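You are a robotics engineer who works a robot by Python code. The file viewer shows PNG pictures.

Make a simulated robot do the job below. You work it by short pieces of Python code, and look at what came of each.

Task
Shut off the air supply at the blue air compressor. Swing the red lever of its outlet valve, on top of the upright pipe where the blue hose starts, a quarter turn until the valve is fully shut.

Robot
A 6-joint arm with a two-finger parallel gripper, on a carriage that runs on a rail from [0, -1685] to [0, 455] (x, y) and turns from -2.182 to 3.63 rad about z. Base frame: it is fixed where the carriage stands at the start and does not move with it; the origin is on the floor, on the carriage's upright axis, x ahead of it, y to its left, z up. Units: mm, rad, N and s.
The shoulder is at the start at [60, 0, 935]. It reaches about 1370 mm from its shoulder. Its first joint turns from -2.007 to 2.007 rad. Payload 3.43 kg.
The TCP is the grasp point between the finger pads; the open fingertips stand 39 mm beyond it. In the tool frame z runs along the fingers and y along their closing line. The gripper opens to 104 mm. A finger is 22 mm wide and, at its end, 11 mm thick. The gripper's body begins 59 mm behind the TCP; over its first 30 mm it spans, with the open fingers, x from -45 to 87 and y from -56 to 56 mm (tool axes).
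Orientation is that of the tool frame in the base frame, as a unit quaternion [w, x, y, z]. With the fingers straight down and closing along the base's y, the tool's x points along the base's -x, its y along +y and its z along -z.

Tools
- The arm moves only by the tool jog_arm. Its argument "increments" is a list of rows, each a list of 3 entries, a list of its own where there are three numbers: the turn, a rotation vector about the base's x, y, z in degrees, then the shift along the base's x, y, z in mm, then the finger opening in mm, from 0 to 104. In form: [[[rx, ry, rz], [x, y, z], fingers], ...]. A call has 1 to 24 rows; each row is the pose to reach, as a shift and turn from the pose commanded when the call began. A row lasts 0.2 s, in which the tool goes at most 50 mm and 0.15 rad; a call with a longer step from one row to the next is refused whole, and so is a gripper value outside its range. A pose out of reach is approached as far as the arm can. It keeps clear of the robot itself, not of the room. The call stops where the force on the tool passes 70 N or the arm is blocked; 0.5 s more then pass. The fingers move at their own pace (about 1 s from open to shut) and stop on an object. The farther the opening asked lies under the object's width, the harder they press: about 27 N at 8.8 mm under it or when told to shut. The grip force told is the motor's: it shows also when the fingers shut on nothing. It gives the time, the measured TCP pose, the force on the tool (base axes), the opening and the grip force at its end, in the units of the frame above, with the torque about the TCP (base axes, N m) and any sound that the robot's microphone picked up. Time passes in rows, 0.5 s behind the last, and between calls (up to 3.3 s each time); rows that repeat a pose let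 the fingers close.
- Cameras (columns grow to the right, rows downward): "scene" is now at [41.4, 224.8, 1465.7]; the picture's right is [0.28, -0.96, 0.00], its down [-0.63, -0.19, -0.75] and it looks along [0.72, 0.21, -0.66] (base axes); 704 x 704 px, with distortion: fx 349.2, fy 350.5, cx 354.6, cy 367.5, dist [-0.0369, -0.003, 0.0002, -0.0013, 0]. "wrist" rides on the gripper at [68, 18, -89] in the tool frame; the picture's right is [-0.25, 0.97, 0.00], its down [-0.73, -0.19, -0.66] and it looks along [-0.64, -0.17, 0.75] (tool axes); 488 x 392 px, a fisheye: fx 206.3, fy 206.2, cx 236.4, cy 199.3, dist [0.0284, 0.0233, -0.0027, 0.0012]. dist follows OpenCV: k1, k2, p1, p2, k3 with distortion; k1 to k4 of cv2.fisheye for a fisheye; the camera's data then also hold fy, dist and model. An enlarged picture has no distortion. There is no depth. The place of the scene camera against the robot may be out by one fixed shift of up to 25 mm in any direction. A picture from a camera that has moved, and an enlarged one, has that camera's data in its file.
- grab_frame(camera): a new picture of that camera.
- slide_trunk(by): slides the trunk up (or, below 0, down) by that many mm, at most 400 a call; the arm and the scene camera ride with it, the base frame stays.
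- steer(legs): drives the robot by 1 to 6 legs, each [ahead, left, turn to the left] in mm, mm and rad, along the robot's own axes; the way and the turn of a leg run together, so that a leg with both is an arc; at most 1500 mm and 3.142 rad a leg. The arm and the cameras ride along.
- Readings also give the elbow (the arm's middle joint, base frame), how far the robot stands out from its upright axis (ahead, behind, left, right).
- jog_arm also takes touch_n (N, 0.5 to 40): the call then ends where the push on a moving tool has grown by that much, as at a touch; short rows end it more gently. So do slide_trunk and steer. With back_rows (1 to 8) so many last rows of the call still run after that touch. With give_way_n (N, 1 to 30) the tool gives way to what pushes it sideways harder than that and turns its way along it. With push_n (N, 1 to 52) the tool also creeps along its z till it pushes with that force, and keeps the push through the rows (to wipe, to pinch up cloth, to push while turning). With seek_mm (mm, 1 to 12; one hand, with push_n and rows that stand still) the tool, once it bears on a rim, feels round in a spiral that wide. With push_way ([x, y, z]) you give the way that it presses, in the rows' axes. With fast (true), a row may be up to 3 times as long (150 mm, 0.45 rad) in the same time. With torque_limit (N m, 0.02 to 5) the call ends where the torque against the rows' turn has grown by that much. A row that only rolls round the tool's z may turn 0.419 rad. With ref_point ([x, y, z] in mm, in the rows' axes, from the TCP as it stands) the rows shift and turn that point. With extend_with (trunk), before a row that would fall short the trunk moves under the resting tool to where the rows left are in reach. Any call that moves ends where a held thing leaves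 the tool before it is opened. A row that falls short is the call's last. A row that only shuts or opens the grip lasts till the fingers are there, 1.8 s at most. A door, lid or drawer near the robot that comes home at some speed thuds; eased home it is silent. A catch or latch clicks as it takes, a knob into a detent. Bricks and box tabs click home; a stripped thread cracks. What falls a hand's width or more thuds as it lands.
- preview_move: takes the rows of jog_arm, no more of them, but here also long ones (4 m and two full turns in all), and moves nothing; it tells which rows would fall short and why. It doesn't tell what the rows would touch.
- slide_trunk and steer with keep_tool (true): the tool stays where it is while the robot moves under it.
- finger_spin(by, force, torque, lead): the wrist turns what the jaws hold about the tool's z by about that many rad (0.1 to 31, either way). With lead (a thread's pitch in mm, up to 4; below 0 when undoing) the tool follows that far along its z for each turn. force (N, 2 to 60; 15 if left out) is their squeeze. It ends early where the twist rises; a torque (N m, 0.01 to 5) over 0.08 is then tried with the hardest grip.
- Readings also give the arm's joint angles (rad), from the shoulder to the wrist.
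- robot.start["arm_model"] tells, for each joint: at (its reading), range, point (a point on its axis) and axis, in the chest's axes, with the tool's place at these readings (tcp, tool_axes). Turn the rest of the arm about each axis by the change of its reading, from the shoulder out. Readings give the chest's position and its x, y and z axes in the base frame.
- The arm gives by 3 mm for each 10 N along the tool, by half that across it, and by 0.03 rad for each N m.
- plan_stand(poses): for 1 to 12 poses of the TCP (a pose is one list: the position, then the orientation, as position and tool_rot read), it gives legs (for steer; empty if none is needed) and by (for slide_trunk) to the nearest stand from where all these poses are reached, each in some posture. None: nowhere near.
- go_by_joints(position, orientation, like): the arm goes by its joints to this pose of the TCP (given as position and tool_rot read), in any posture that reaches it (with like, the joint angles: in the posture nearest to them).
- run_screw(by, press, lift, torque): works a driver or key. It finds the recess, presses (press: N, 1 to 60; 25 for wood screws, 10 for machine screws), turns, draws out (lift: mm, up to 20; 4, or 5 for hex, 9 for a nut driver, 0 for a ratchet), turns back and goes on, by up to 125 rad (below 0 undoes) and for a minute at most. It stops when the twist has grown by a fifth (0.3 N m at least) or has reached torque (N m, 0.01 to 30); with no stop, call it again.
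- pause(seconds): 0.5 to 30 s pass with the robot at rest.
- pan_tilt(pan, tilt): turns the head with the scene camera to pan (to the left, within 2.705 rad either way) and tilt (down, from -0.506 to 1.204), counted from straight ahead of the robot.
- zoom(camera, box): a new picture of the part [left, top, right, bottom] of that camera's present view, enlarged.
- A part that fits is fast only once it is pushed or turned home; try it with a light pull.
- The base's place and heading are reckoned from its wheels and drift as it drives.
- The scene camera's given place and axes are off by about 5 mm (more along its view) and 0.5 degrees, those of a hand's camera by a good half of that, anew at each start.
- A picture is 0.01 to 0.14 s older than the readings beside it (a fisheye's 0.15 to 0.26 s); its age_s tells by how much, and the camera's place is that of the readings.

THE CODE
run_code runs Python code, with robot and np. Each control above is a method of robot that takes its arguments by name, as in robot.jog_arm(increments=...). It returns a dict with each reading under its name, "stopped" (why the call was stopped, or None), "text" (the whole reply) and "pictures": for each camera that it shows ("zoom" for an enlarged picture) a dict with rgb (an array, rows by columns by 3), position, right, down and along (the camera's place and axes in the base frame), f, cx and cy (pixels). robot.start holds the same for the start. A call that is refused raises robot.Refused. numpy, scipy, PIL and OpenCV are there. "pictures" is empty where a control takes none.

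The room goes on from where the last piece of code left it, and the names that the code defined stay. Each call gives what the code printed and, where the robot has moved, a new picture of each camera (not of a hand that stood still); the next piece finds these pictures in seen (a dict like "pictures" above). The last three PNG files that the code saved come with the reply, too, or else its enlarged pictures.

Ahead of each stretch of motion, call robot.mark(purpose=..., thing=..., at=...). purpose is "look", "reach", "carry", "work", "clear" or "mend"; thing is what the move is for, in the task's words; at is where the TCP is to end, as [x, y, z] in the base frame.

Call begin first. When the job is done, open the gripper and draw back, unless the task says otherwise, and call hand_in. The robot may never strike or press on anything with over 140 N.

Request:
begin()

```text
The code runs in /workdir/runs/start0.
t: 0.0
position: [964.9, 209.4, 935.6]
tool_rot: [0.0, 0.0, 1.0, 0.0]
ft_force: [0.1, -0.3, -0.7]
moment: [0.02, -0.02, 0.03]
gripper_width: 103.9
grip_force: 0.0
joint angles: [-0.227, 0.801, 0.0, 1.393, 0.0, 0.948, 0.227]
elbow: [574.9, 122.8, 1381.2]
trunk travel left (down, up): [-550.0, 440.0]
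robot x, y, heading: [-3.7, 2.2, 0.001]
stands out: [1031.0, 297.0, 685.0, 1915.0]
chest position: [0.2, 0.7, 934.7]
chest axes: [[1.0, 0.0, 0.0], [0.0, 1.0, 0.0], [0.0, 0.0, 1.0]]
head pan, tilt: [0.288, 0.717]
at 0 s; pictures: scene, wrist
```

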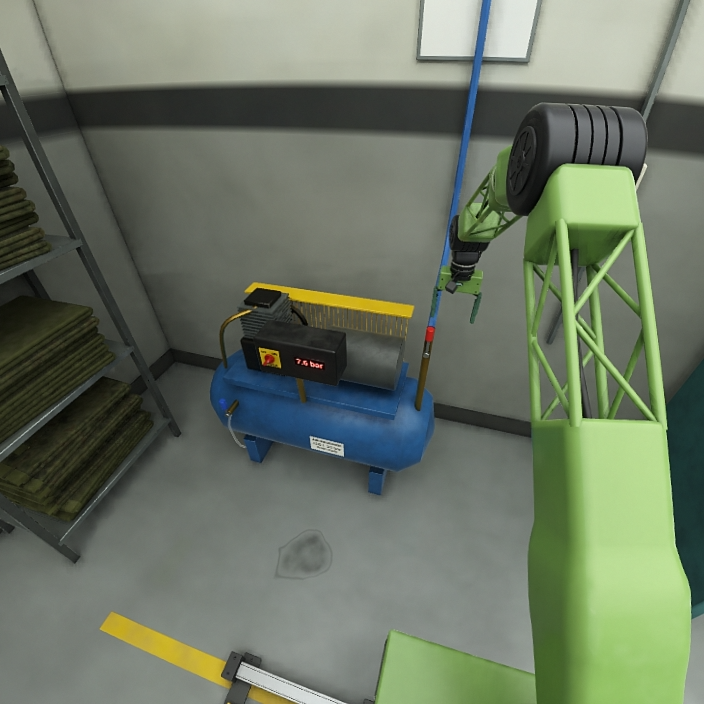

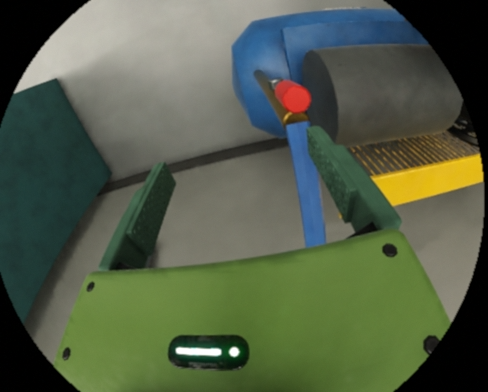

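```python
import json
from PIL import Image
s=robot.start
for k,v in s.items():
    if k not in('pictures',): print(k, v if k!='text' else '')
for c,p in s['pictures'].items():
    print(c,{k:v for k,v in p.items() if k!='rgb'})
z=robot.zoom(camera='scene',box=[390,290,470,370])
print({k:v for k,v in z['pictures']['zoom'].items() if k!='rgb'})
Image.fromarray(z['pictures']['zoom']['rgb']).save('z1.png')
z2=robot.zoom(camera='wrist',box=[240,50,340,150])
print({k:v for k,v in z2['pictures']['zoom'].items() if k!='rgb'})
Image.fromarray(z2['pictures']['zoom']['rgb']).save('z2.png')
z3=robot.zoom(camera='scene',box=[320,220,540,440])
Image.fromarray(z3['pictures']['zoom']['rgb']).save('z3.png')
```

```text
stopped None
text 
t 0.0
position [964.9, 209.4, 935.6]
tool_rot [0.0, 0.0, 1.0, 0.0]
ft_force [0.1, -0.3, -0.7]
moment [0.02, -0.02, 0.03]
gripper_width 103.9
grip_force 0.0
joint angles [-0.227, 0.801, 0.0, 1.393, 0.0, 0.948, 0.227]
elbow [574.9, 122.8, 1381.2]
trunk travel left (down, up) [-550.0, 440.0]
robot x, y, heading [-3.7, 2.2, 0.001]
stands out [1031.0, 297.0, 685.0, 1915.0]
chest position [0.2, 0.7, 934.7]
chest axes [[1.0, 0.0, 0.0], [0.0, 1.0, 0.0], [0.0, 0.0, 1.0]]
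head pan, tilt [0.288, 0.717]
arm_model {'at': [-0.22637, 0.8018, 0.0, 1.39207, 0.0, 0.94754, 0.22637], 'range': [[-1.95477, 1.95477], [-0.31416, 2.70526], [0.0, 0.0], [0.03491, 2.56563], [-2.86234, 2.86234], [-2.00713, 2.00713], [-3.00197, 3.00197]], 'point': [[60.0, 0.0, -100.0], [60.0, 0.0, 0.0], [205.0, 33.4, 143.9], [574.7, 118.6, 446.4], [717.5, 151.5, 398.2], [965.1, 208.5, 215.7], [965.1, 208.5, 145.7]], 'axis': [[0.0, 0.0, -1.0], [-0.2245, 0.9745, 0.0], [0.0, 0.0, 0.0], [-0.2245, 0.9745, 0.0], [0.7913, 0.1823, -0.5836], [-0.2245, 0.9745, 0.0], [0.0, 0.0, -1.0]], 'slides': [False, False, False, False, False, False, False], 'tcp': [965.1, 208.5, 1.2], 'tool_axes': [[-1.0, 0.0, 0.0], [0.0, 1.0, 0.0], [0.0, 0.0, -1.0]]}
scene {'position': array([  41.4,  224.8, 1465.7]), 'right': array([ 0.2847, -0.9586,  0.    ]), 'down': array([-0.6298, -0.187 , -0.7539]), 'along': array([ 0.7227,  0.2146, -0.657 ]), 'f': 349.2, 'cx': 354.6, 'cy': 367.5, 'fy': 350.5, 'dist': array([-0.0369, -0.003 ,  0.0002, -0.0013,  0.    ]), 'model': 'radial', 'age_s': 0.029}
wrist {'position': array([ 896.8,  226.1, 1024.5]), 'right': array([2.529e-01, 9.675e-01, 7.000e-04]), 'down': array([ 0.7295, -0.1911,  0.6567]), 'along': array([ 0.6355, -0.1656, -0.7541]), 'f': 206.3, 'cx': 236.4, 'cy': 199.3, 'fy': 206.2, 'dist': array([ 0.0284,  0.0233, -0.0027,  0.0012]), 'model': 'fisheye', 'age_s': 0.185}
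{'position': array([  41.4,  224.8, 1465.7]), 'right': array([ 0.2847, -0.9586,  0.    ]), 'down': array([-0.6298, -0.187 , -0.7539]), 'along': array([ 0.7227,  0.2146, -0.657 ]), 'f': 3041.9, 'cx': -308.7, 'cy': 679.4, 'age_s': 0.029}
{'position': array([ 896.8,  226.1, 1024.5]), 'right': array([2.529e-01, 9.675e-01, 7.000e-04]), 'down': array([ 0.7295, -0.1911,  0.6567]), 'along': array([ 0.6355, -0.1656, -0.7541]), 'f': 698.4, 'cx': 9.5, 'cy': 657.8, 'age_s': 0.185}
at 0 s; pictures: z1.png, z2.png, z3.png
```

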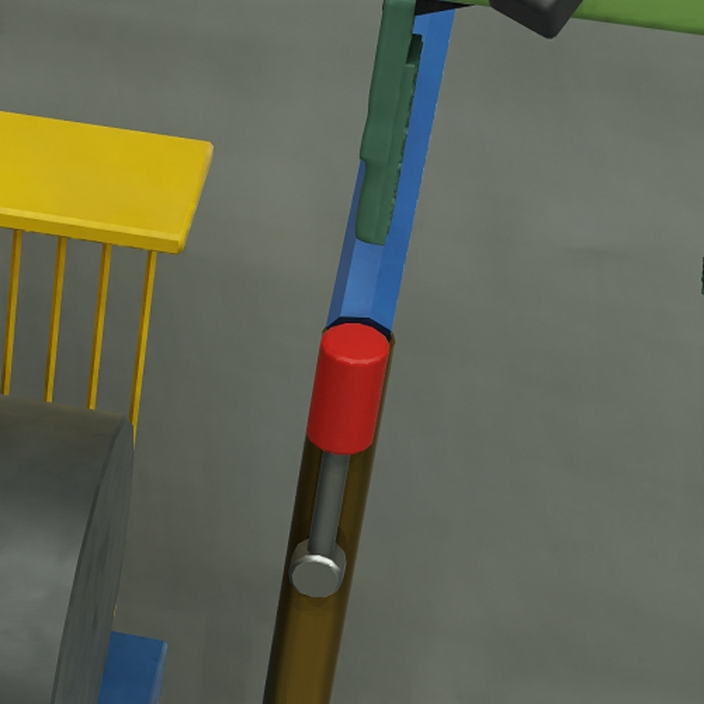

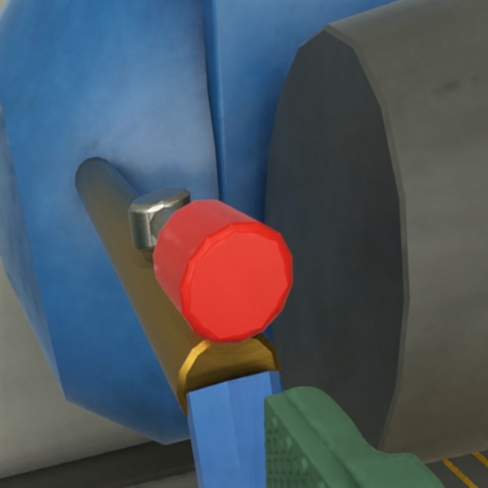

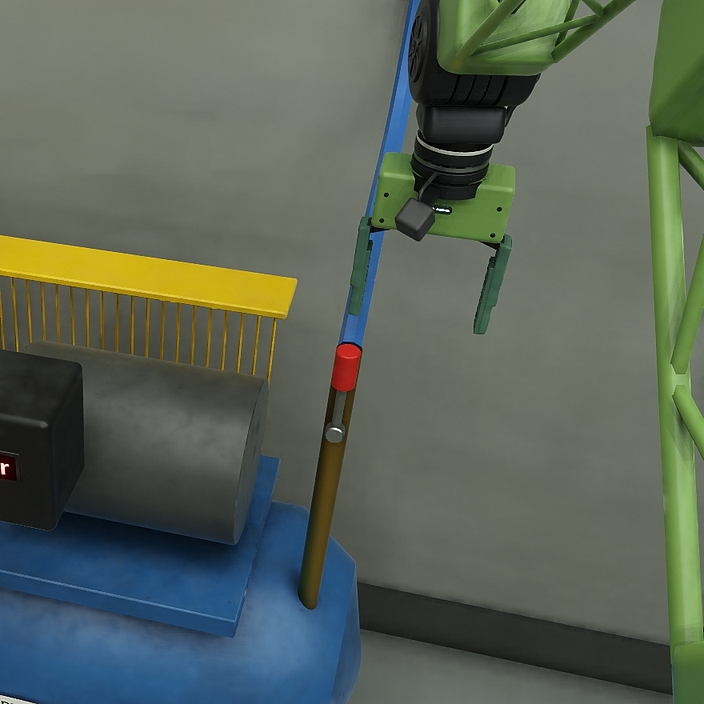

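```python
def ray(p,u,v):
    d=np.array(p['along'])+np.array(p['right'])*(u-p['cx'])/p['f']+np.array(p['down'])*(v-p['cy'])/p['f']
    return np.array(p['position'],float),d/np.linalg.norm(d)
def tri(*rs):
    A=np.zeros((3,3));b=np.zeros(3)
    for o,d in rs:
        M=np.eye(3)-np.outer(d,d);A+=M;b+=M@o
    x=np.linalg.solve(A,b)
    return x,[float(np.linalg.norm(np.cross(x-o,d))) for o,d in rs]
def proj(p,X):
    d=np.array(X,float)-p['position']
    zz=d@p['along']
    return np.array([p['cx']+p['f']*(d@p['right'])/zz,p['cy']+p['f']*(d@p['down'])/zz])
Z1=z['pictures']['zoom'];Z2=z2['pictures']['zoom'];Z3=z3['pictures']['zoom']
print('top',tri(ray(Z1,356,343),ray(Z2,237,284)))
print('hub',tri(ray(Z1,317,570),ray(Z2,160,212)))
print('pipe foot',tri(ray(Z3,308,600),ray(Z2,93,172)))
print('pipe top',tri(ray(Z1,359,338),ray(Z2,230,385)))
# fingertip check
for nm,X in [('L',[964.9,209.4+57,935.6-39]),('R',[964.9,209.4-57,935.6-39])]:
    print(nm,proj(Z3,X),proj(Z1,X),proj(Z2,X))
a=robot.zoom(camera='scene',box=[410,320,450,360]); Image.fromarray(a['pictures']['zoom']['rgb']).save('z1.png')
b=robot.zoom(camera='wrist',box=[255,65,325,135]); Image.fromarray(b['pictures']['zoom']['rgb']).resize((976,976),Image.LANCZOS).save('z2.png')
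c=robot.zoom(camera='scene',box=[200,260,460,520]); Image.fromarray(c['pictures']['zoom']['rgb']).save('z3.png')
```

```text
top (array([943.65652365, 257.39959584, 862.07644082]), [5.629283122962937, 5.629283122962792])
hub (array([947.17302487, 257.75424075, 757.34138313]), [5.86085422207138, 5.860854222071421])
pipe foot (array([967.11918297, 256.4622692 , 483.4230473 ]), [6.722190682766496, 6.722190682766466])
pipe top (array([971.20991986, 257.87929   , 846.08139196]), [6.046224484260889, 6.046224484260835])
L [341.90965136 305.0512059 ] [337.31793424 214.94984337] [304.09217958 437.26580111]
R [464.30081521 323.84959176] [676.79243164 267.09063843] [-239.5170787   564.81167391]
at 0 s; pictures: z1.png, z2.png, z3.png
```

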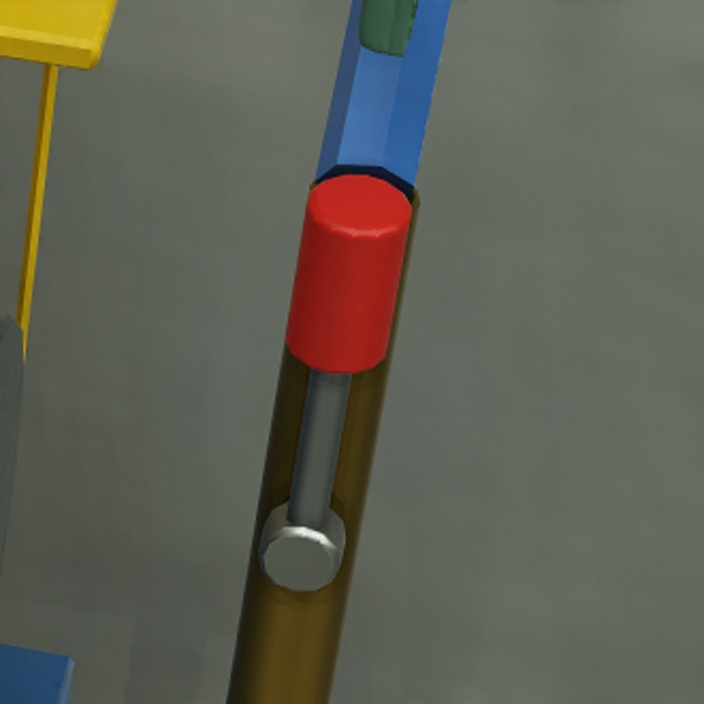

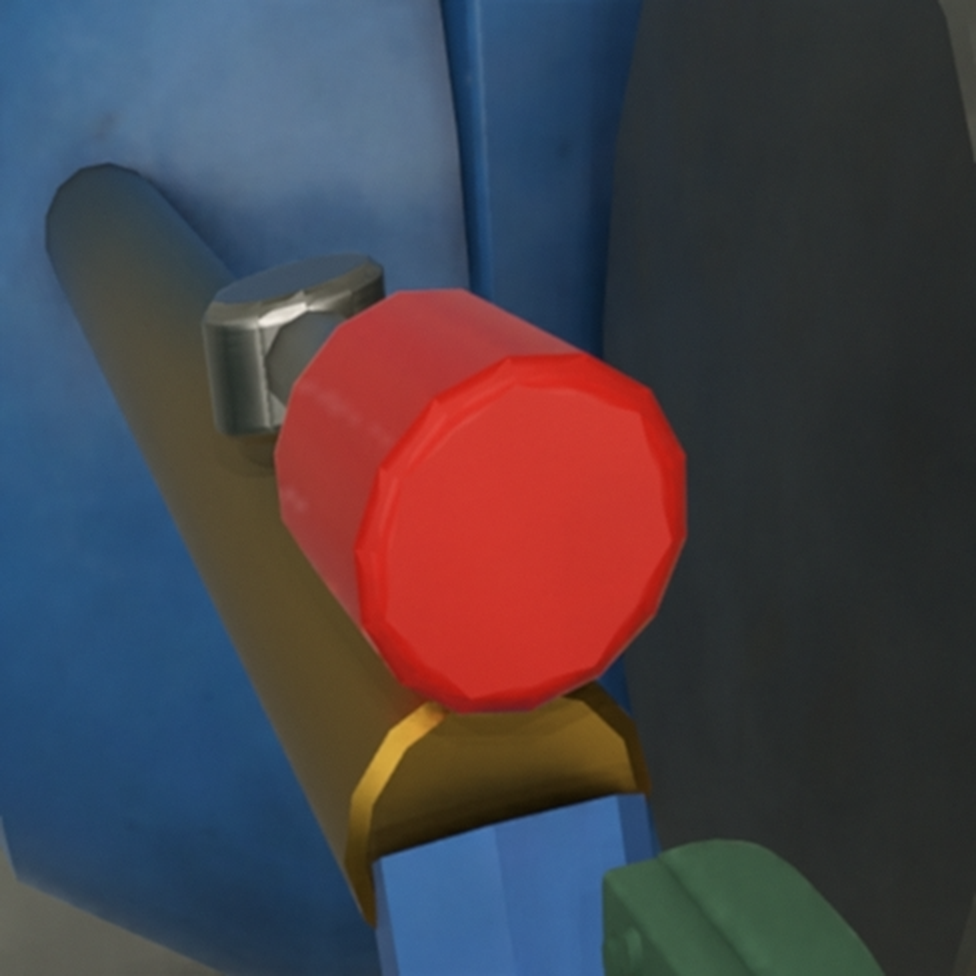

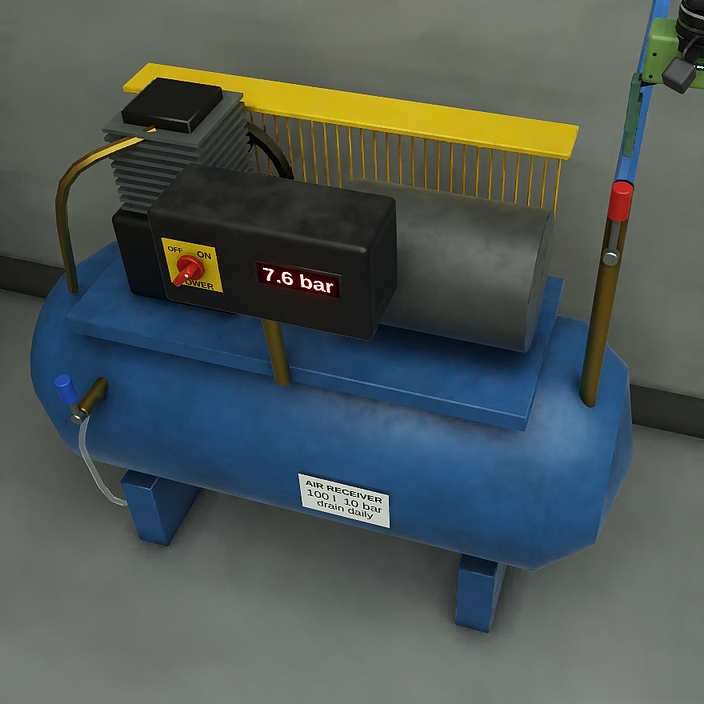

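```python
A1=a['pictures']['zoom'];B1=b['pictures']['zoom'];C1=c['pictures']['zoom']
d=robot.zoom(camera='scene',box=[420,255,495,330]); D1=d['pictures']['zoom']; Image.fromarray(D1['rgb']).save('z1.png')
e=robot.zoom(camera='wrist',box=[220,60,420,260]); E1=e['pictures']['zoom']; Image.fromarray(E1['rgb']).resize((976,976),Image.LANCZOS).save('z2.png')
f=robot.zoom(camera='scene',box=[300,0,640,340]); F1=f['pictures']['zoom']; Image.fromarray(F1['rgb']).save('z3.png')
for P in (A1,B1,C1,D1,E1,F1): print(P['rgb'].shape,P['f'],P['cx'],P['cy'])
for sy in (1,-1):
  for dx in (-11,11):
    for dy in (52,63):
        X=[964.9+dx,209.4+sy*dy,935.6-39]
        print(sy,dx,dy,proj(D1,X).round(1),(proj(E1,X)*2).round(1))
```

```text
(704, 704, 3) 4618.2 -648.4 715.4
(488, 488, 3) 1029.0 -74.1 819.4
(704, 704, 3) 933.4 418.5 290.7
(704, 704, 3) 3207.0 -601.9 1044.8
(488, 488, 3) 325.7 29.9 352.8
(704, 704, 3) 649.6 109.7 754.9
1 -11 52 [ 90.2 575.1] [308.8 453.6]
1 -11 63 [ 56.2 569.9] [367.9 439. ]
1 11 52 [ 98.8 540.1] [309.8 552.8]
1 11 63 [ 65.3 535. ] [362.9 541. ]
-1 -11 52 [419.1 626. ] [-175.8  573.6]
-1 -11 63 [454.8 631.6] [-220.3  584.6]
-1 11 52 [422.9 589.5] [-132.   651.4]
-1 11 63 [458.  594.9] [-173.2  660.6]
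at 0 s; pictures: z1.png, z2.png, z3.png
```

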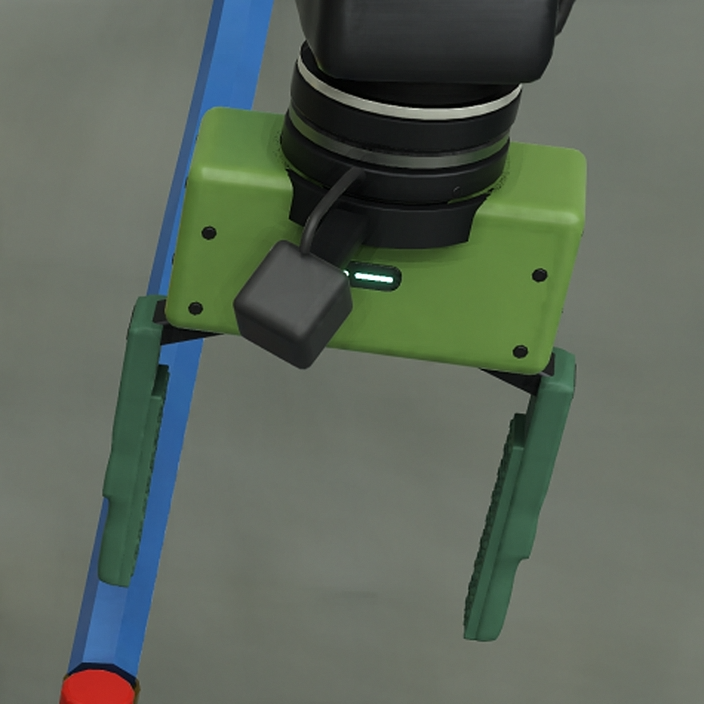

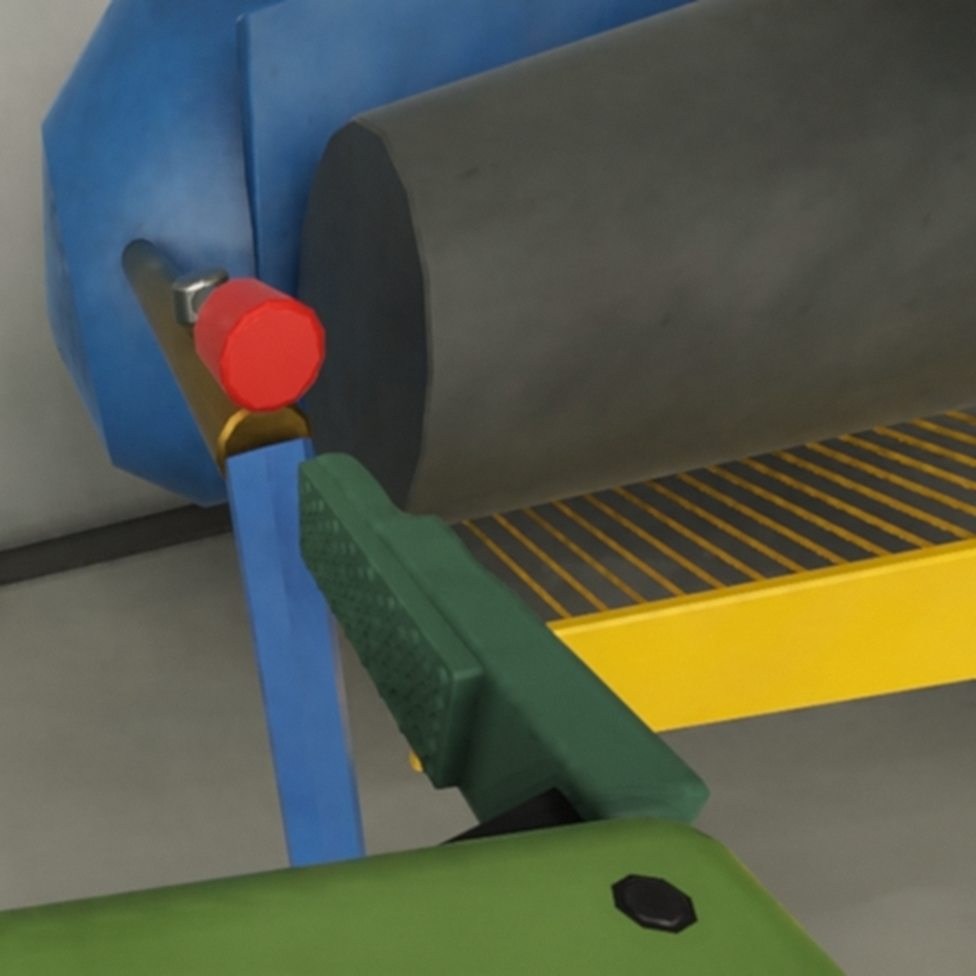

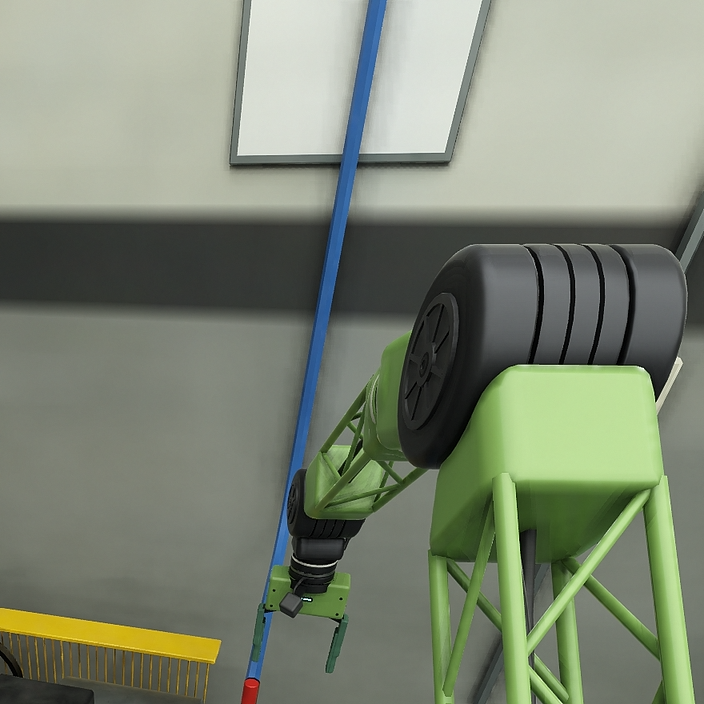

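```python
def shifted(P,dv):
    Q=dict(P);Q['position']=np.array(P['position'])+dv;return Q
dep=(np.array([955,209,897])-D1['position'])@D1['along']
ds=-(42*D1['right']+11*D1['down'])*dep/D1['f']
print('scene shift',ds)
depw=(np.array([955,261,897])-E1['position'])@E1['along']
dw=-(-9*E1['right']+4*E1['down'])*depw/(2*E1['f'])
print('wrist shift',dw)
S=lambda P:shifted(P,ds)
for nm,W in (('raw',lambda P:P),('corr',lambda P:shifted(P,dw))):
    print(nm)
    top=tri(ray(S(A1),359,205),ray(W(B1),522/2,533/2));print('top',top)
    hub=tri(ray(S(A1),300,559),ray(W(B1),293/2,278/2));print('hub face',hub)
    print('foot',tri(ray(S(Z3),308,600),ray(W(Z2),93,172)))
    print('pipe top',tri(ray(S(A1),364,203),ray(W(B1),500/2,835/2)))
W=lambda P:shifted(P,dw)
def plane(P,p1,p2):
    o,d1=ray(P,*p1);_,d2=ray(P,*p2);n=np.cross(d1,d2);return o,n/np.linalg.norm(n)
o1,n1=plane(S(F1),(254,670),(377,0));o2,n2=plane(W(E1),(268/2,450/2),(326/2,862/2))
dh=np.cross(n1,n2);print('hose dir',dh/np.linalg.norm(dh),n1,n2)
def onz(P,u,v,zz):
    o,d=ray(P,u,v);return o+d*(zz-o[2])/d[2]
def yaw(P,p1,p2):
    a_=onz(P,*p1,500);b_=onz(P,*p2,500);dd=b_-a_;return np.degrees(np.arctan2(dd[1],dd[0]))
print('guard far',yaw(S(C1),(578,126),(150,63)),'guard near',yaw(S(C1),(569,155),(124,86)),'plate',yaw(S(C1),(527,418),(66,319)))
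print('wrist guard',yaw(W(E1),(548/2,624/2),(976/2,537/2)),yaw(W(E1),(655/2,732/2),(976/2,678/2)),'plate side',yaw(W(E1),(241/2,18/2),(257/2,275/2)))
print('grip dia',104/A1['f']*((top[0]-S(A1)['position'])@A1['along']), 335/2/B1['f']*((top[0]-B1['position'])@B1['along']))
print('plate corner',tri(ray(S(C1),527,418),ray(W(E1),241/2,18/2)))
```

```text
scene shift [-1.61615922 13.59808913  2.66475401]
wrist shift [-0.12549708  1.85183948 -0.51233072]
raw
top (array([945.60490615, 264.92951873, 859.7113943 ]), [1.267117934734912, 1.267117934734953])
hub face (array([943.57433839, 264.74513596, 757.01077423]), [0.7802064426720365, 0.7802064426720908])
foot (array([967.60948967, 263.32831526, 482.95309235]), [0.10539362891430956, 0.10539362891432826])
pipe top (array([975.09619117, 265.46791367, 840.9537793 ]), [0.5296989044993285, 0.5296989044992982])
corr
top (array([944.93047089, 265.67644389, 860.45353797]), [0.4591654134174338, 0.4591654134174992])
hub face (array([943.16504212, 265.58116794, 757.53040442]), [0.08479523716521348, 0.08479523716527886])
foot (array([967.30241809, 264.21434117, 483.39745189]), [0.7940163304439243, 0.7940163304439001])
pipe top (array([974.14382299, 266.20254595, 841.8867316 ]), [0.27482068529862624, 0.27482068529856757])
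hose dir [0.94709752 0.02107814 0.32025302] [ 0.0249362  -0.99965743 -0.00795025] [ 0.08174847 -0.98077269 -0.17720645]
guard far 90.29092192380675 guard near 90.19111938772728 plate 90.37862248842428
wrist guard 90.74875826196705 90.33140942851826 plate side 0.613342068207716
grip dia 23.857284578315546 24.049108297065743
plate corner (array([874.44805539, 334.57780588, 521.46260282]), [0.6145306460323965, 0.6145306460323342])
at 0 s; pictures: none, as the robot has not moved
```

```python
import cv2
def circ(c,ax,r,n=48):
    ax=np.array(ax,float);ax/=np.linalg.norm(ax)
    u=np.cross(ax,[0.3,0.5,0.81]);u/=np.linalg.norm(u);v=np.cross(ax,u)
    return [np.array(c)+r*(np.cos(t)*u+np.sin(t)*v) for t in np.linspace(0,2*np.pi,n)]
def overlay(P,curves,name,sc=1):
    im=cv2.resize(np.ascontiguousarray(P['rgb']),None,fx=sc,fy=sc,interpolation=cv2.INTER_CUBIC)
    for cv_ in curves:
        pts=np.array([(proj(P,X)+0.5)*sc-0.5 for X in cv_])
        cv2.polylines(im,[np.round(pts*16).astype(np.int32)],False,(0,255,0),1,cv2.LINE_AA,4)
    Image.fromarray(im).save(name)
gx,gy=945,265.6
cur=[circ([gx,gy,860.4],[0,0,1],12),circ([gx,gy,815],[0,0,1],12),circ([gx,gy,767],[0,0,1],5),
 circ([943.2,gy,757.5],[1,0,0],10),circ([957,gy,757.5],[1,0,0],10),circ([974,266.2,842],[0,0,1],13)]
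overlay(S(A1),cur,'z1.png',1.4);overlay(W(B1),cur,'z2.png',2)
print('grip bottom',tri(ray(S(A1),336,343),ray(W(B1),415/2,435/2)))
```

```text
grip bottom (array([946.45031995, 265.83017232, 820.30674924]), [0.12207181616169316, 0.12207181616160379])
at 0 s; pictures: z1.png, z2.png
```

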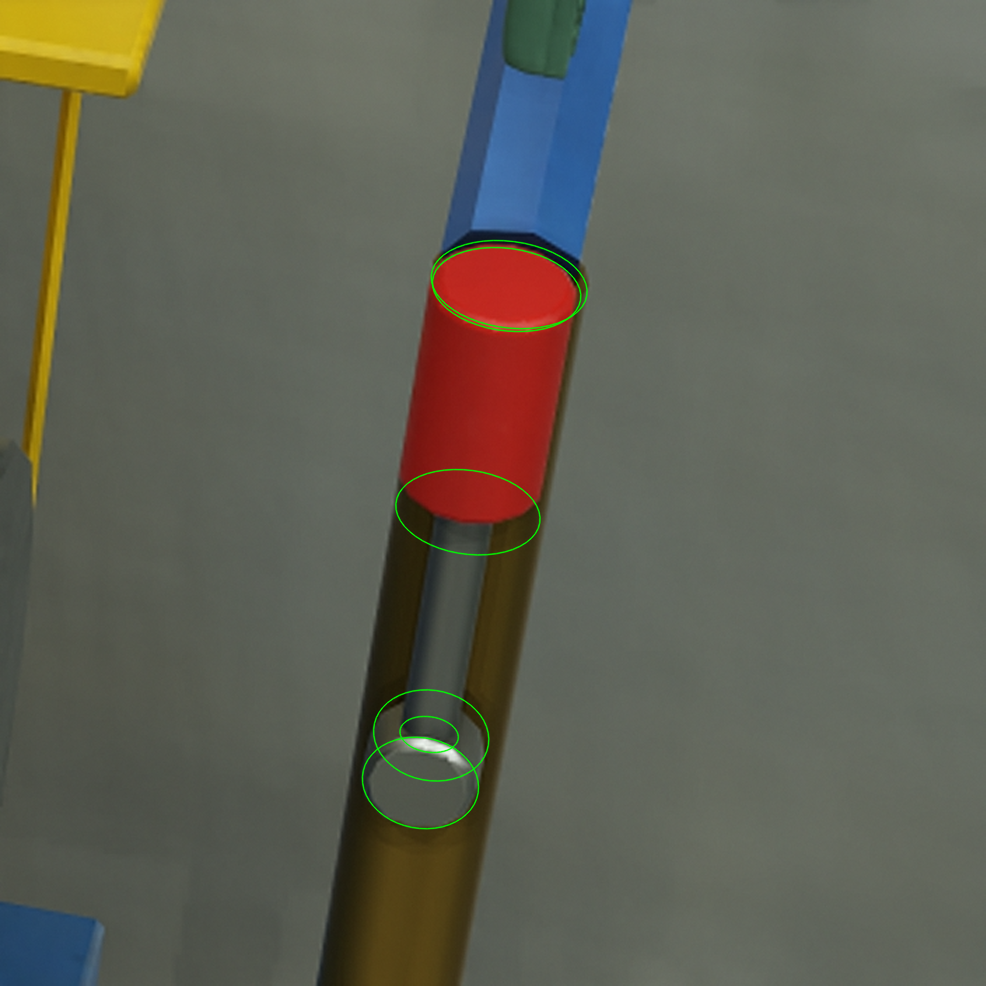

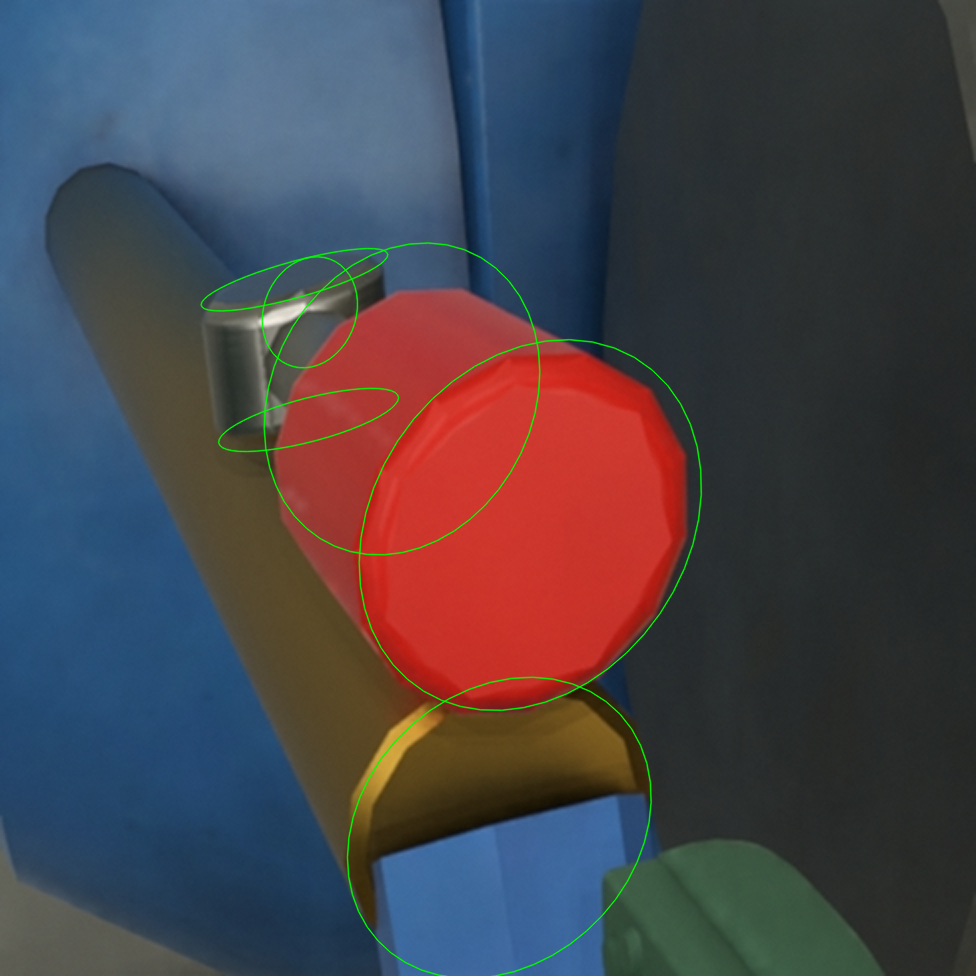

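```python
from scipy.spatial.transform import Rotation as R
p0=np.array(s['position']); G=np.array([944.0,265.7,858.0]); H=np.array([944.0,265.7,757.5])
ax=np.array([np.cos(np.radians(0.4)),np.sin(np.radians(0.4)),0])
for sg in (1,-1):
    rows=[[[0,0,0],(G-p0).tolist(),60]]
    for th in (15,30,45,60,75,90,95):
        r=R.from_rotvec(ax*np.radians(sg*th))
        rows.append([(ax*sg*th).tolist(),(H+r.apply(G-H)-p0).tolist(),60])
    print(sg,robot.preview_move(increments=rows)['text'])
g=robot.zoom(camera='wrist',box=[0,30,250,280]); G1=g['pictures']['zoom']; Image.fromarray(G1['rgb']).save('z1.png')
h=robot.zoom(camera='scene',box=[480,130,704,354]); Image.fromarray(h['pictures']['zoom']['rgb']).save('z2.png')
```

```text
1 every row is in reach
-1 would fall short: row 3, 4, 5, 6, 7, 8 (row 3: the arm would meet the robot's body; short by 26.0 mm and 0.279 rad; no clear posture reaches the last pose from here; with extend_with the robot looks for a place from which the rows are in reach)
at 0 s; pictures: scene, wrist, z1.png, z2.png
```

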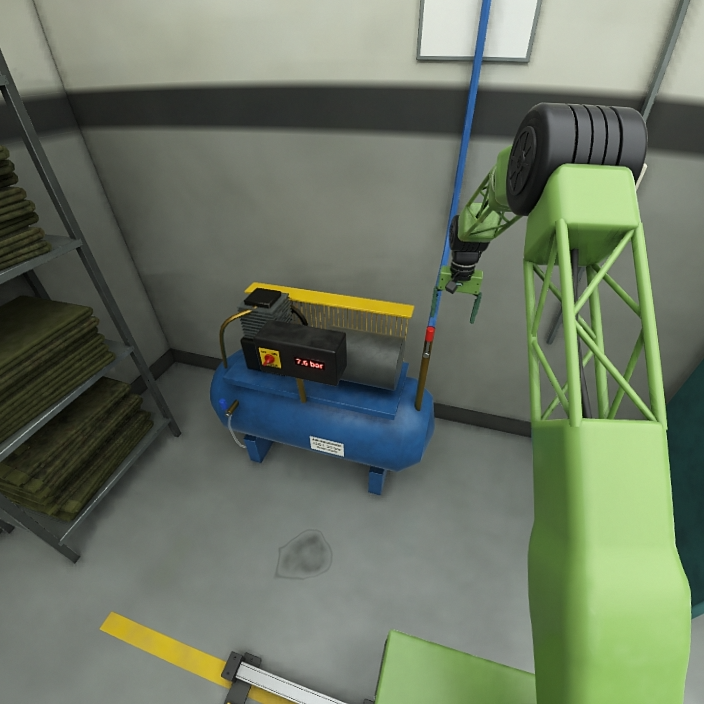

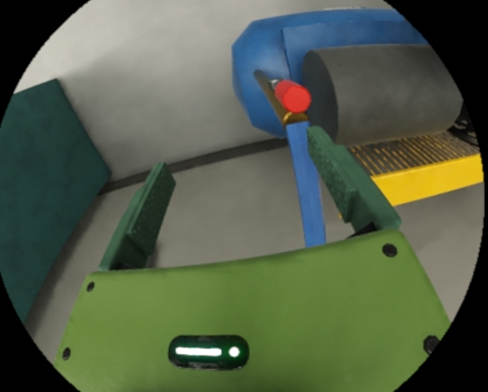

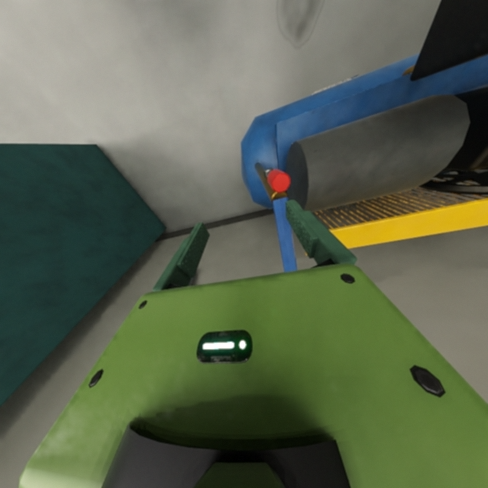

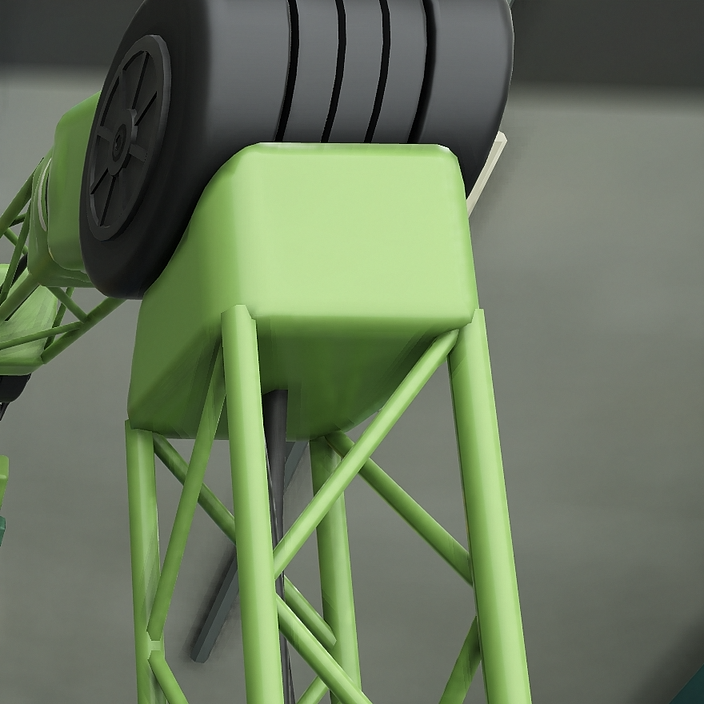

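```python
print('teal corners',onz(G1,97,145,0),onz(G1,166,229,0))
assert max(onz(G1,97,145,0)[1],onz(G1,166,229,0)[1])<-250
robot.mark(purpose='reach',thing='red lever of the outlet valve',at=G.tolist())
N=9;rows=[]
sm=lambda t:(lambda u:u*u*(3-2*u))(min(max(t,0),1))
for i in range(1,N+1):
    t=i/N
    kxy=sm(t/0.6); kz=sm((t-0.15)/0.85)
    dlt=np.array([(G-p0)[0]*kxy,(G-p0)[1]*kxy,(G-p0)[2]*kz])
    rows.append([[0,0,0],dlt.round(2).tolist(),round(104-(104-56)*sm(t/0.8),1)])
for r_ in rows: print((p0+r_[1]).round(1),r_[2])
r1=robot.jog_arm(increments=rows)
print(r1['text'])
```

```text
teal corners [ 646.24519517 -738.56305794    0.        ] [1345.30777758 -752.29598881    0.        ]
[963.  214.5 935.6] 101.5
[958.4 226.8 934. ] 94.9
[952.7 242.2 926.3] 85.9
[947.5 256.3 914.1] 76.0
[944.3 264.8 899.5] 66.7
[944.  265.7 884.4] 59.6
[944.  265.7 871.1] 56.1
[944.  265.7 861.6] 56
[944.  265.7 858. ] 56
t: 2.3
position: [944.5, 263.4, 859.8]
tool_rot: [0.0, 0.0, 1.0, -0.001]
ft_force: [0.4, -0.4, -0.5]
moment: [-0.04, 0.01, -0.03]
gripper_width: 55.9
grip_force: 0.0
joint angles: [-0.291, 0.859, 0.0, 1.454, -0.003, 0.829, 0.295]
elbow: [591.3, 159.5, 1349.7]
joints allow a turn about the tool's z of: [2.618, -3.316]
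trunk travel left (down, up): [-550.0, 440.0]
robot x, y, heading: [-3.7, 2.2, 0.001]
stands out: [1014.0, 297.0, 685.0, 1915.0]
chest position: [0.2, 0.7, 934.7]
chest axes: [[1.0, 0.0, 0.0], [0.0, 1.0, 0.0], [0.0, 0.0, 1.0]]
head pan, tilt: [0.288, 0.717]
at 2 s; pictures: scene, wrist
```

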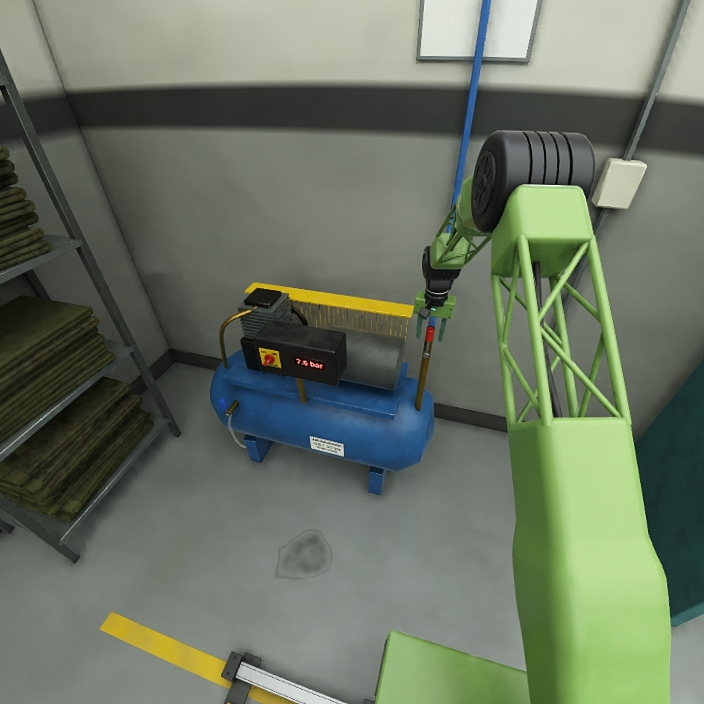

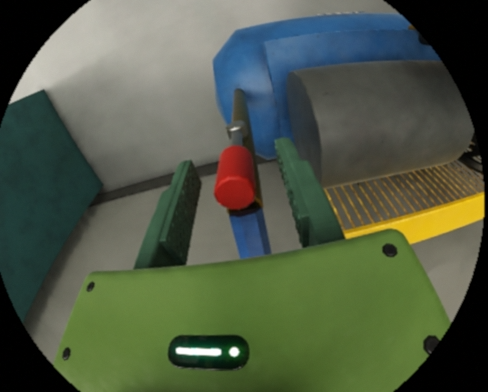

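```python
w=robot.zoom(camera='wrist',box=[170,90,320,240]); W2=w['pictures']['zoom']
sc=robot.zoom(camera='scene',box=[400,300,465,365]); S2=sc['pictures']['zoom']
print({k:v for k,v in W2.items() if k!='rgb'})
def fing(pos,op,Rm=np.diag([-1,1,-1.])):
    out=[]
    for sy in (1,-1):
        out.append([np.array(pos)+Rm@np.array([dx,sy*(op/2+dy),39]) for dx,dy in((-11,0),(11,0),(11,11),(-11,11),(-11,0))])
    return out
cur=[circ([945.3,gy,860.4],[0,0,1],11.5),circ([946.5,gy,821],[0,0,1],11.5),
 circ([943.2,gy,757.5],[1,0,0],10),circ([957,gy,757.5],[1,0,0],10),circ([974,266.2,842],[0,0,1],13)]+fing(r1['position'],55.9)
overlay(W(W2),cur,'z1.png',2);overlay(S(S2),cur,'z2.png',1.4)
Image.fromarray(W2['rgb']).resize((976,976),Image.LANCZOS).save('z3.png')
```

```text
{'position': array([875.9, 281.5, 947.4]), 'right': array([ 0.2514,  0.9679, -0.002 ]), 'down': array([ 0.7289, -0.1879,  0.6583]), 'along': array([ 0.6368, -0.167 , -0.7527]), 'f': 586.6, 'cx': 213.4, 'cy': 361.7, 'age_s': 0.188}
at 2 s; pictures: z1.png, z2.png, z3.png
```

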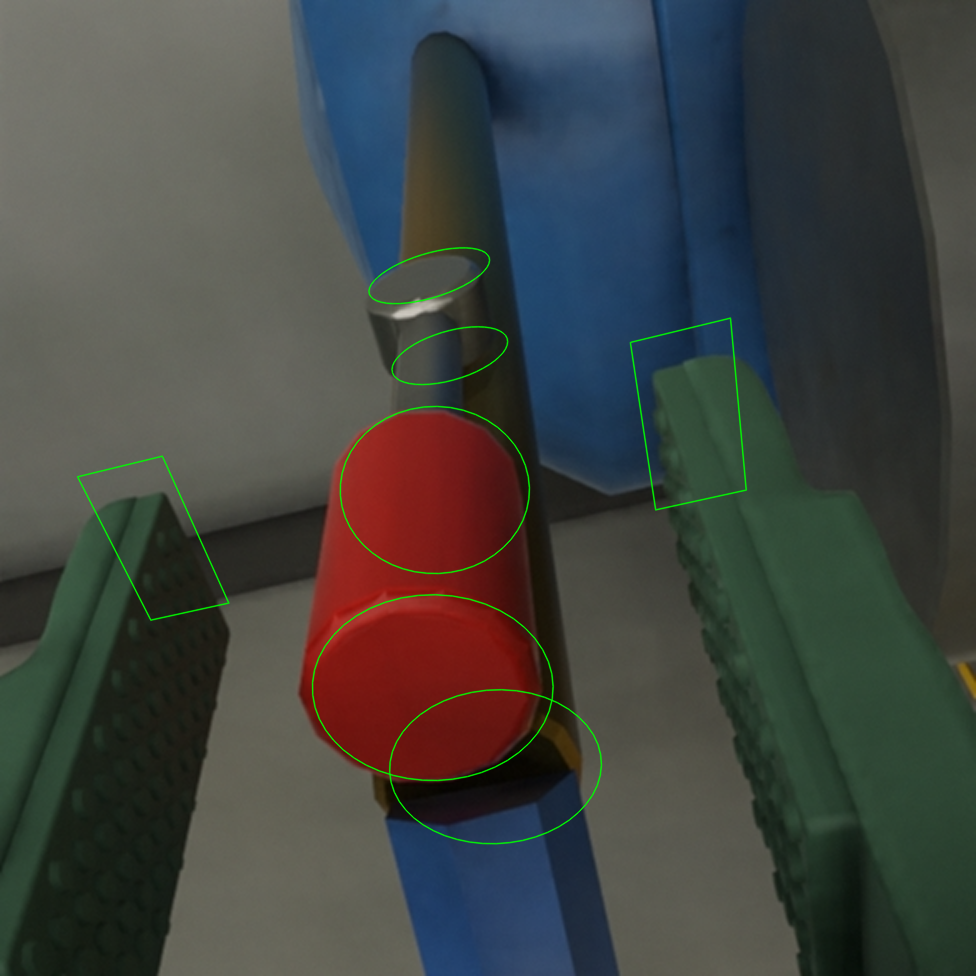

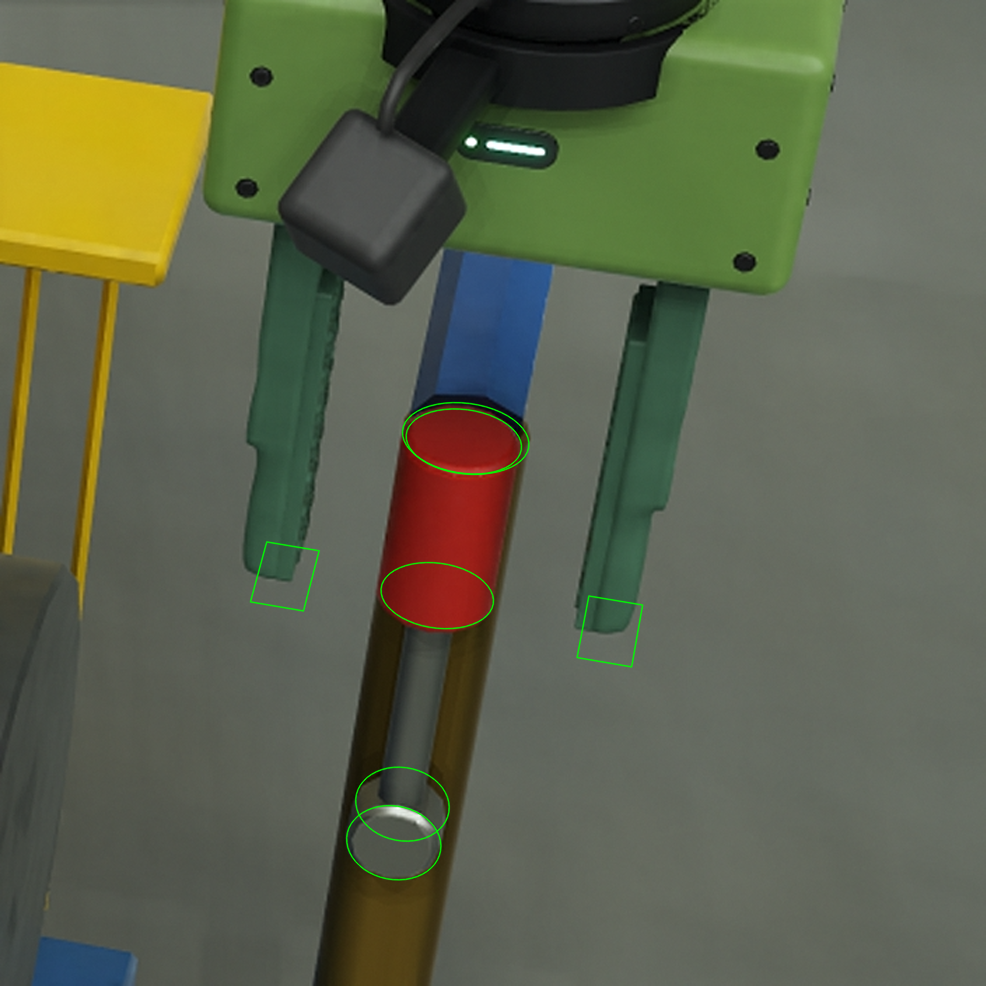

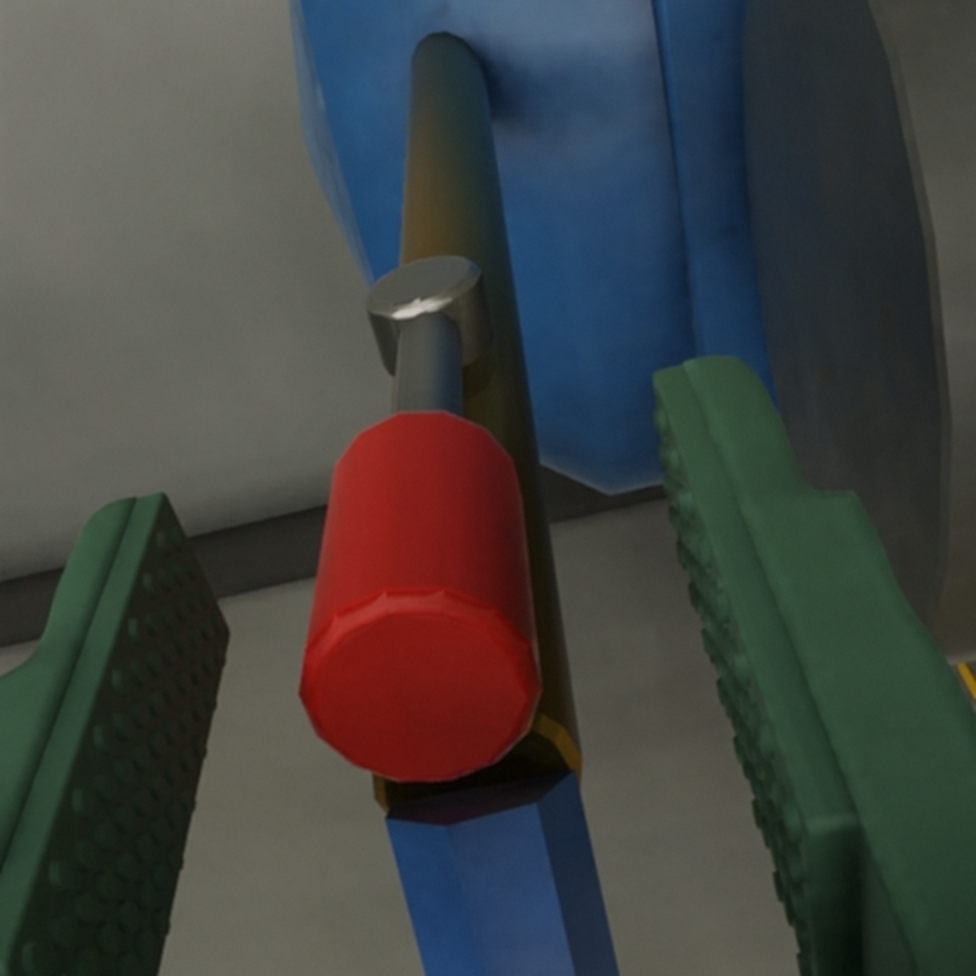

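```python
hub2=tri(ray(W(W2),424/2,284/2),ray(W(B1),293/2,278/2),ray(S(A1),300,559)); print(hub2)
robot.mark(purpose='reach',thing='red lever of the outlet valve',at=G.tolist())
r2=robot.jog_arm(increments=[[[0,0,0],[0,0,0],14]])
print(r2['position'],r2['ft_force'],r2['moment'],r2['gripper_width'],r2['grip_force'])
H=np.array([944.0,265.3,757.5])
if 19<r2['gripper_width']<27 and np.linalg.norm(r2['ft_force'])<15:
    end=H+R.from_rotvec(ax*np.pi/2).apply(G-H)
    robot.mark(purpose='work',thing='red lever of the outlet valve',at=end.round(1).tolist())
    ths=[3,8,15,22,29,36,43,50,57,64,71,78,84]
    rows=[[(ax*t).tolist(),[0,0,0],14] for t in ths]
    r3=robot.jog_arm(increments=rows,ref_point=(H-G).tolist(),touch_n=25)
    print(r3['text'])
```

```text
(array([943.68741676, 265.27066206, 757.59959205]), [1.045948576075799, 0.650041376218401, 0.45792181413899263])
[944.5, 263.3, 859.7] [-0.7, -0.4, 0.1] [0.0, -0.03, 0.01] 24.0 25.7
t: 9.3
position: [943.6, 165.0, 769.7]
tool_rot: [-0.006, -0.002, 0.742, 0.67]
ft_force: [-5.8, 2.1, -0.2]
moment: [0.1, -0.07, -0.04]
gripper_width: 24.0
grip_force: 25.6
joint angles: [0.054, 1.134, 0.0, 1.553, 1.468, 1.51, -1.112]
elbow: [701.4, -33.7, 1185.8]
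joints allow a turn about the tool's z of: [4.014, -1.745]
trunk travel left (down, up): [-550.0, 440.0]
robot x, y, heading: [-3.7, 2.2, 0.001]
stands out: [1006.0, 297.0, 685.0, 1915.0]
chest position: [0.1, 0.7, 934.8]
chest axes: [[1.0, 0.0001, 0.0001], [-0.0001, 1.0, 0.0], [-0.0001, 0.0, 1.0]]
head pan, tilt: [0.288, 0.717]
at 9 s; pictures: scene, wrist
```

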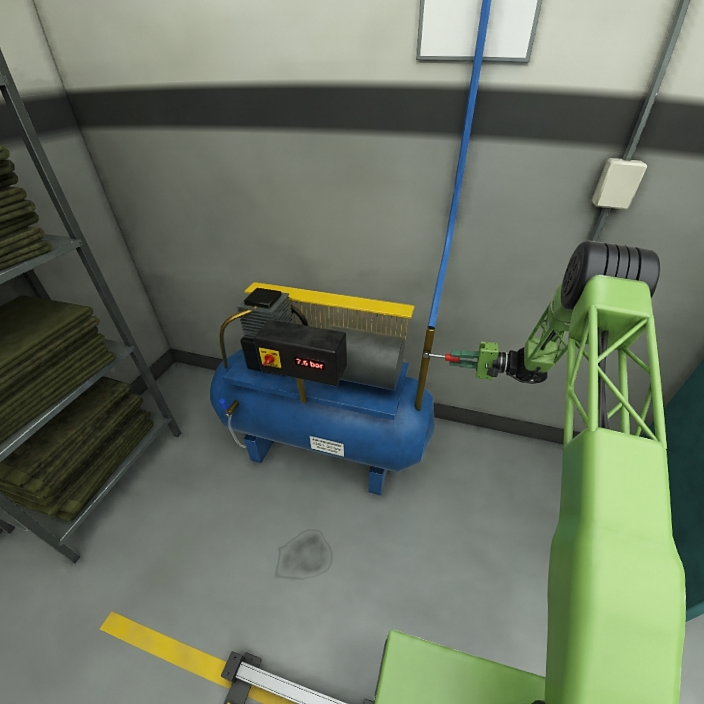

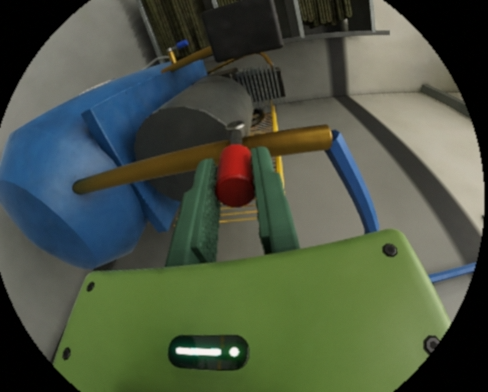

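```python
cur_p=H+R.from_rotvec(ax*np.radians(84)).apply(G-H)
rows=[[(ax*t).tolist(),[0,0,0],14] for t in (2,4,5.5,7,8,9,10,11)]
r4=robot.jog_arm(increments=rows,ref_point=(H-cur_p).tolist(),touch_n=10)
print(r4['text'])
def ang(r):
    q=r['tool_rot'];Rm=R.from_quat([q[1],q[2],q[3],q[0]]).as_matrix();zz=Rm[:,2]
    p=np.array(r['position'])-H
    return np.degrees(np.arctan2(zz[1],-zz[2])),np.degrees(np.arctan2(-p[1],p[2]))
print(ang(r3),ang(r4))
sc=robot.zoom(camera='scene',box=[405,315,485,395]); S3=sc['pictures']['zoom']
overlay(S(S3),[[[947,265.3,757.5],[946,265.3-103,757.5]]],'z1.png',1.4)
```

```text
t: 10.4
position: [944.5, 165.6, 766.7]
tool_rot: [-0.006, -0.001, 0.728, 0.685]
ft_force: [-0.6, 0.2, -0.1]
moment: [0.07, -0.08, -0.24]
gripper_width: 24.0
grip_force: 26.2
joint angles: [0.056, 1.148, 0.0, 1.548, 1.485, 1.543, -1.122]
elbow: [706.9, -35.6, 1173.1]
joints allow a turn about the tool's z of: [4.014, -1.745]
trunk travel left (down, up): [-550.0, 440.0]
robot x, y, heading: [-3.7, 2.2, 0.001]
stands out: [1005.0, 297.0, 685.0, 1915.0]
chest position: [0.2, 0.7, 934.6]
chest axes: [[1.0, -0.0002, 0.0], [0.0002, 1.0, 0.0], [0.0, 0.0, 1.0]]
head pan, tilt: [0.288, 0.717]
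stopped in row 3: the force on the tool changed by as much as was asked; the commanded pose now lies on the row's line, as far along as the tool got
(np.float64(84.16354586285236), np.float64(83.06489040064876)) (np.float64(86.51582071809463), np.float64(84.72785735995149))
at 10 s; pictures: scene, wrist, z1.png
```

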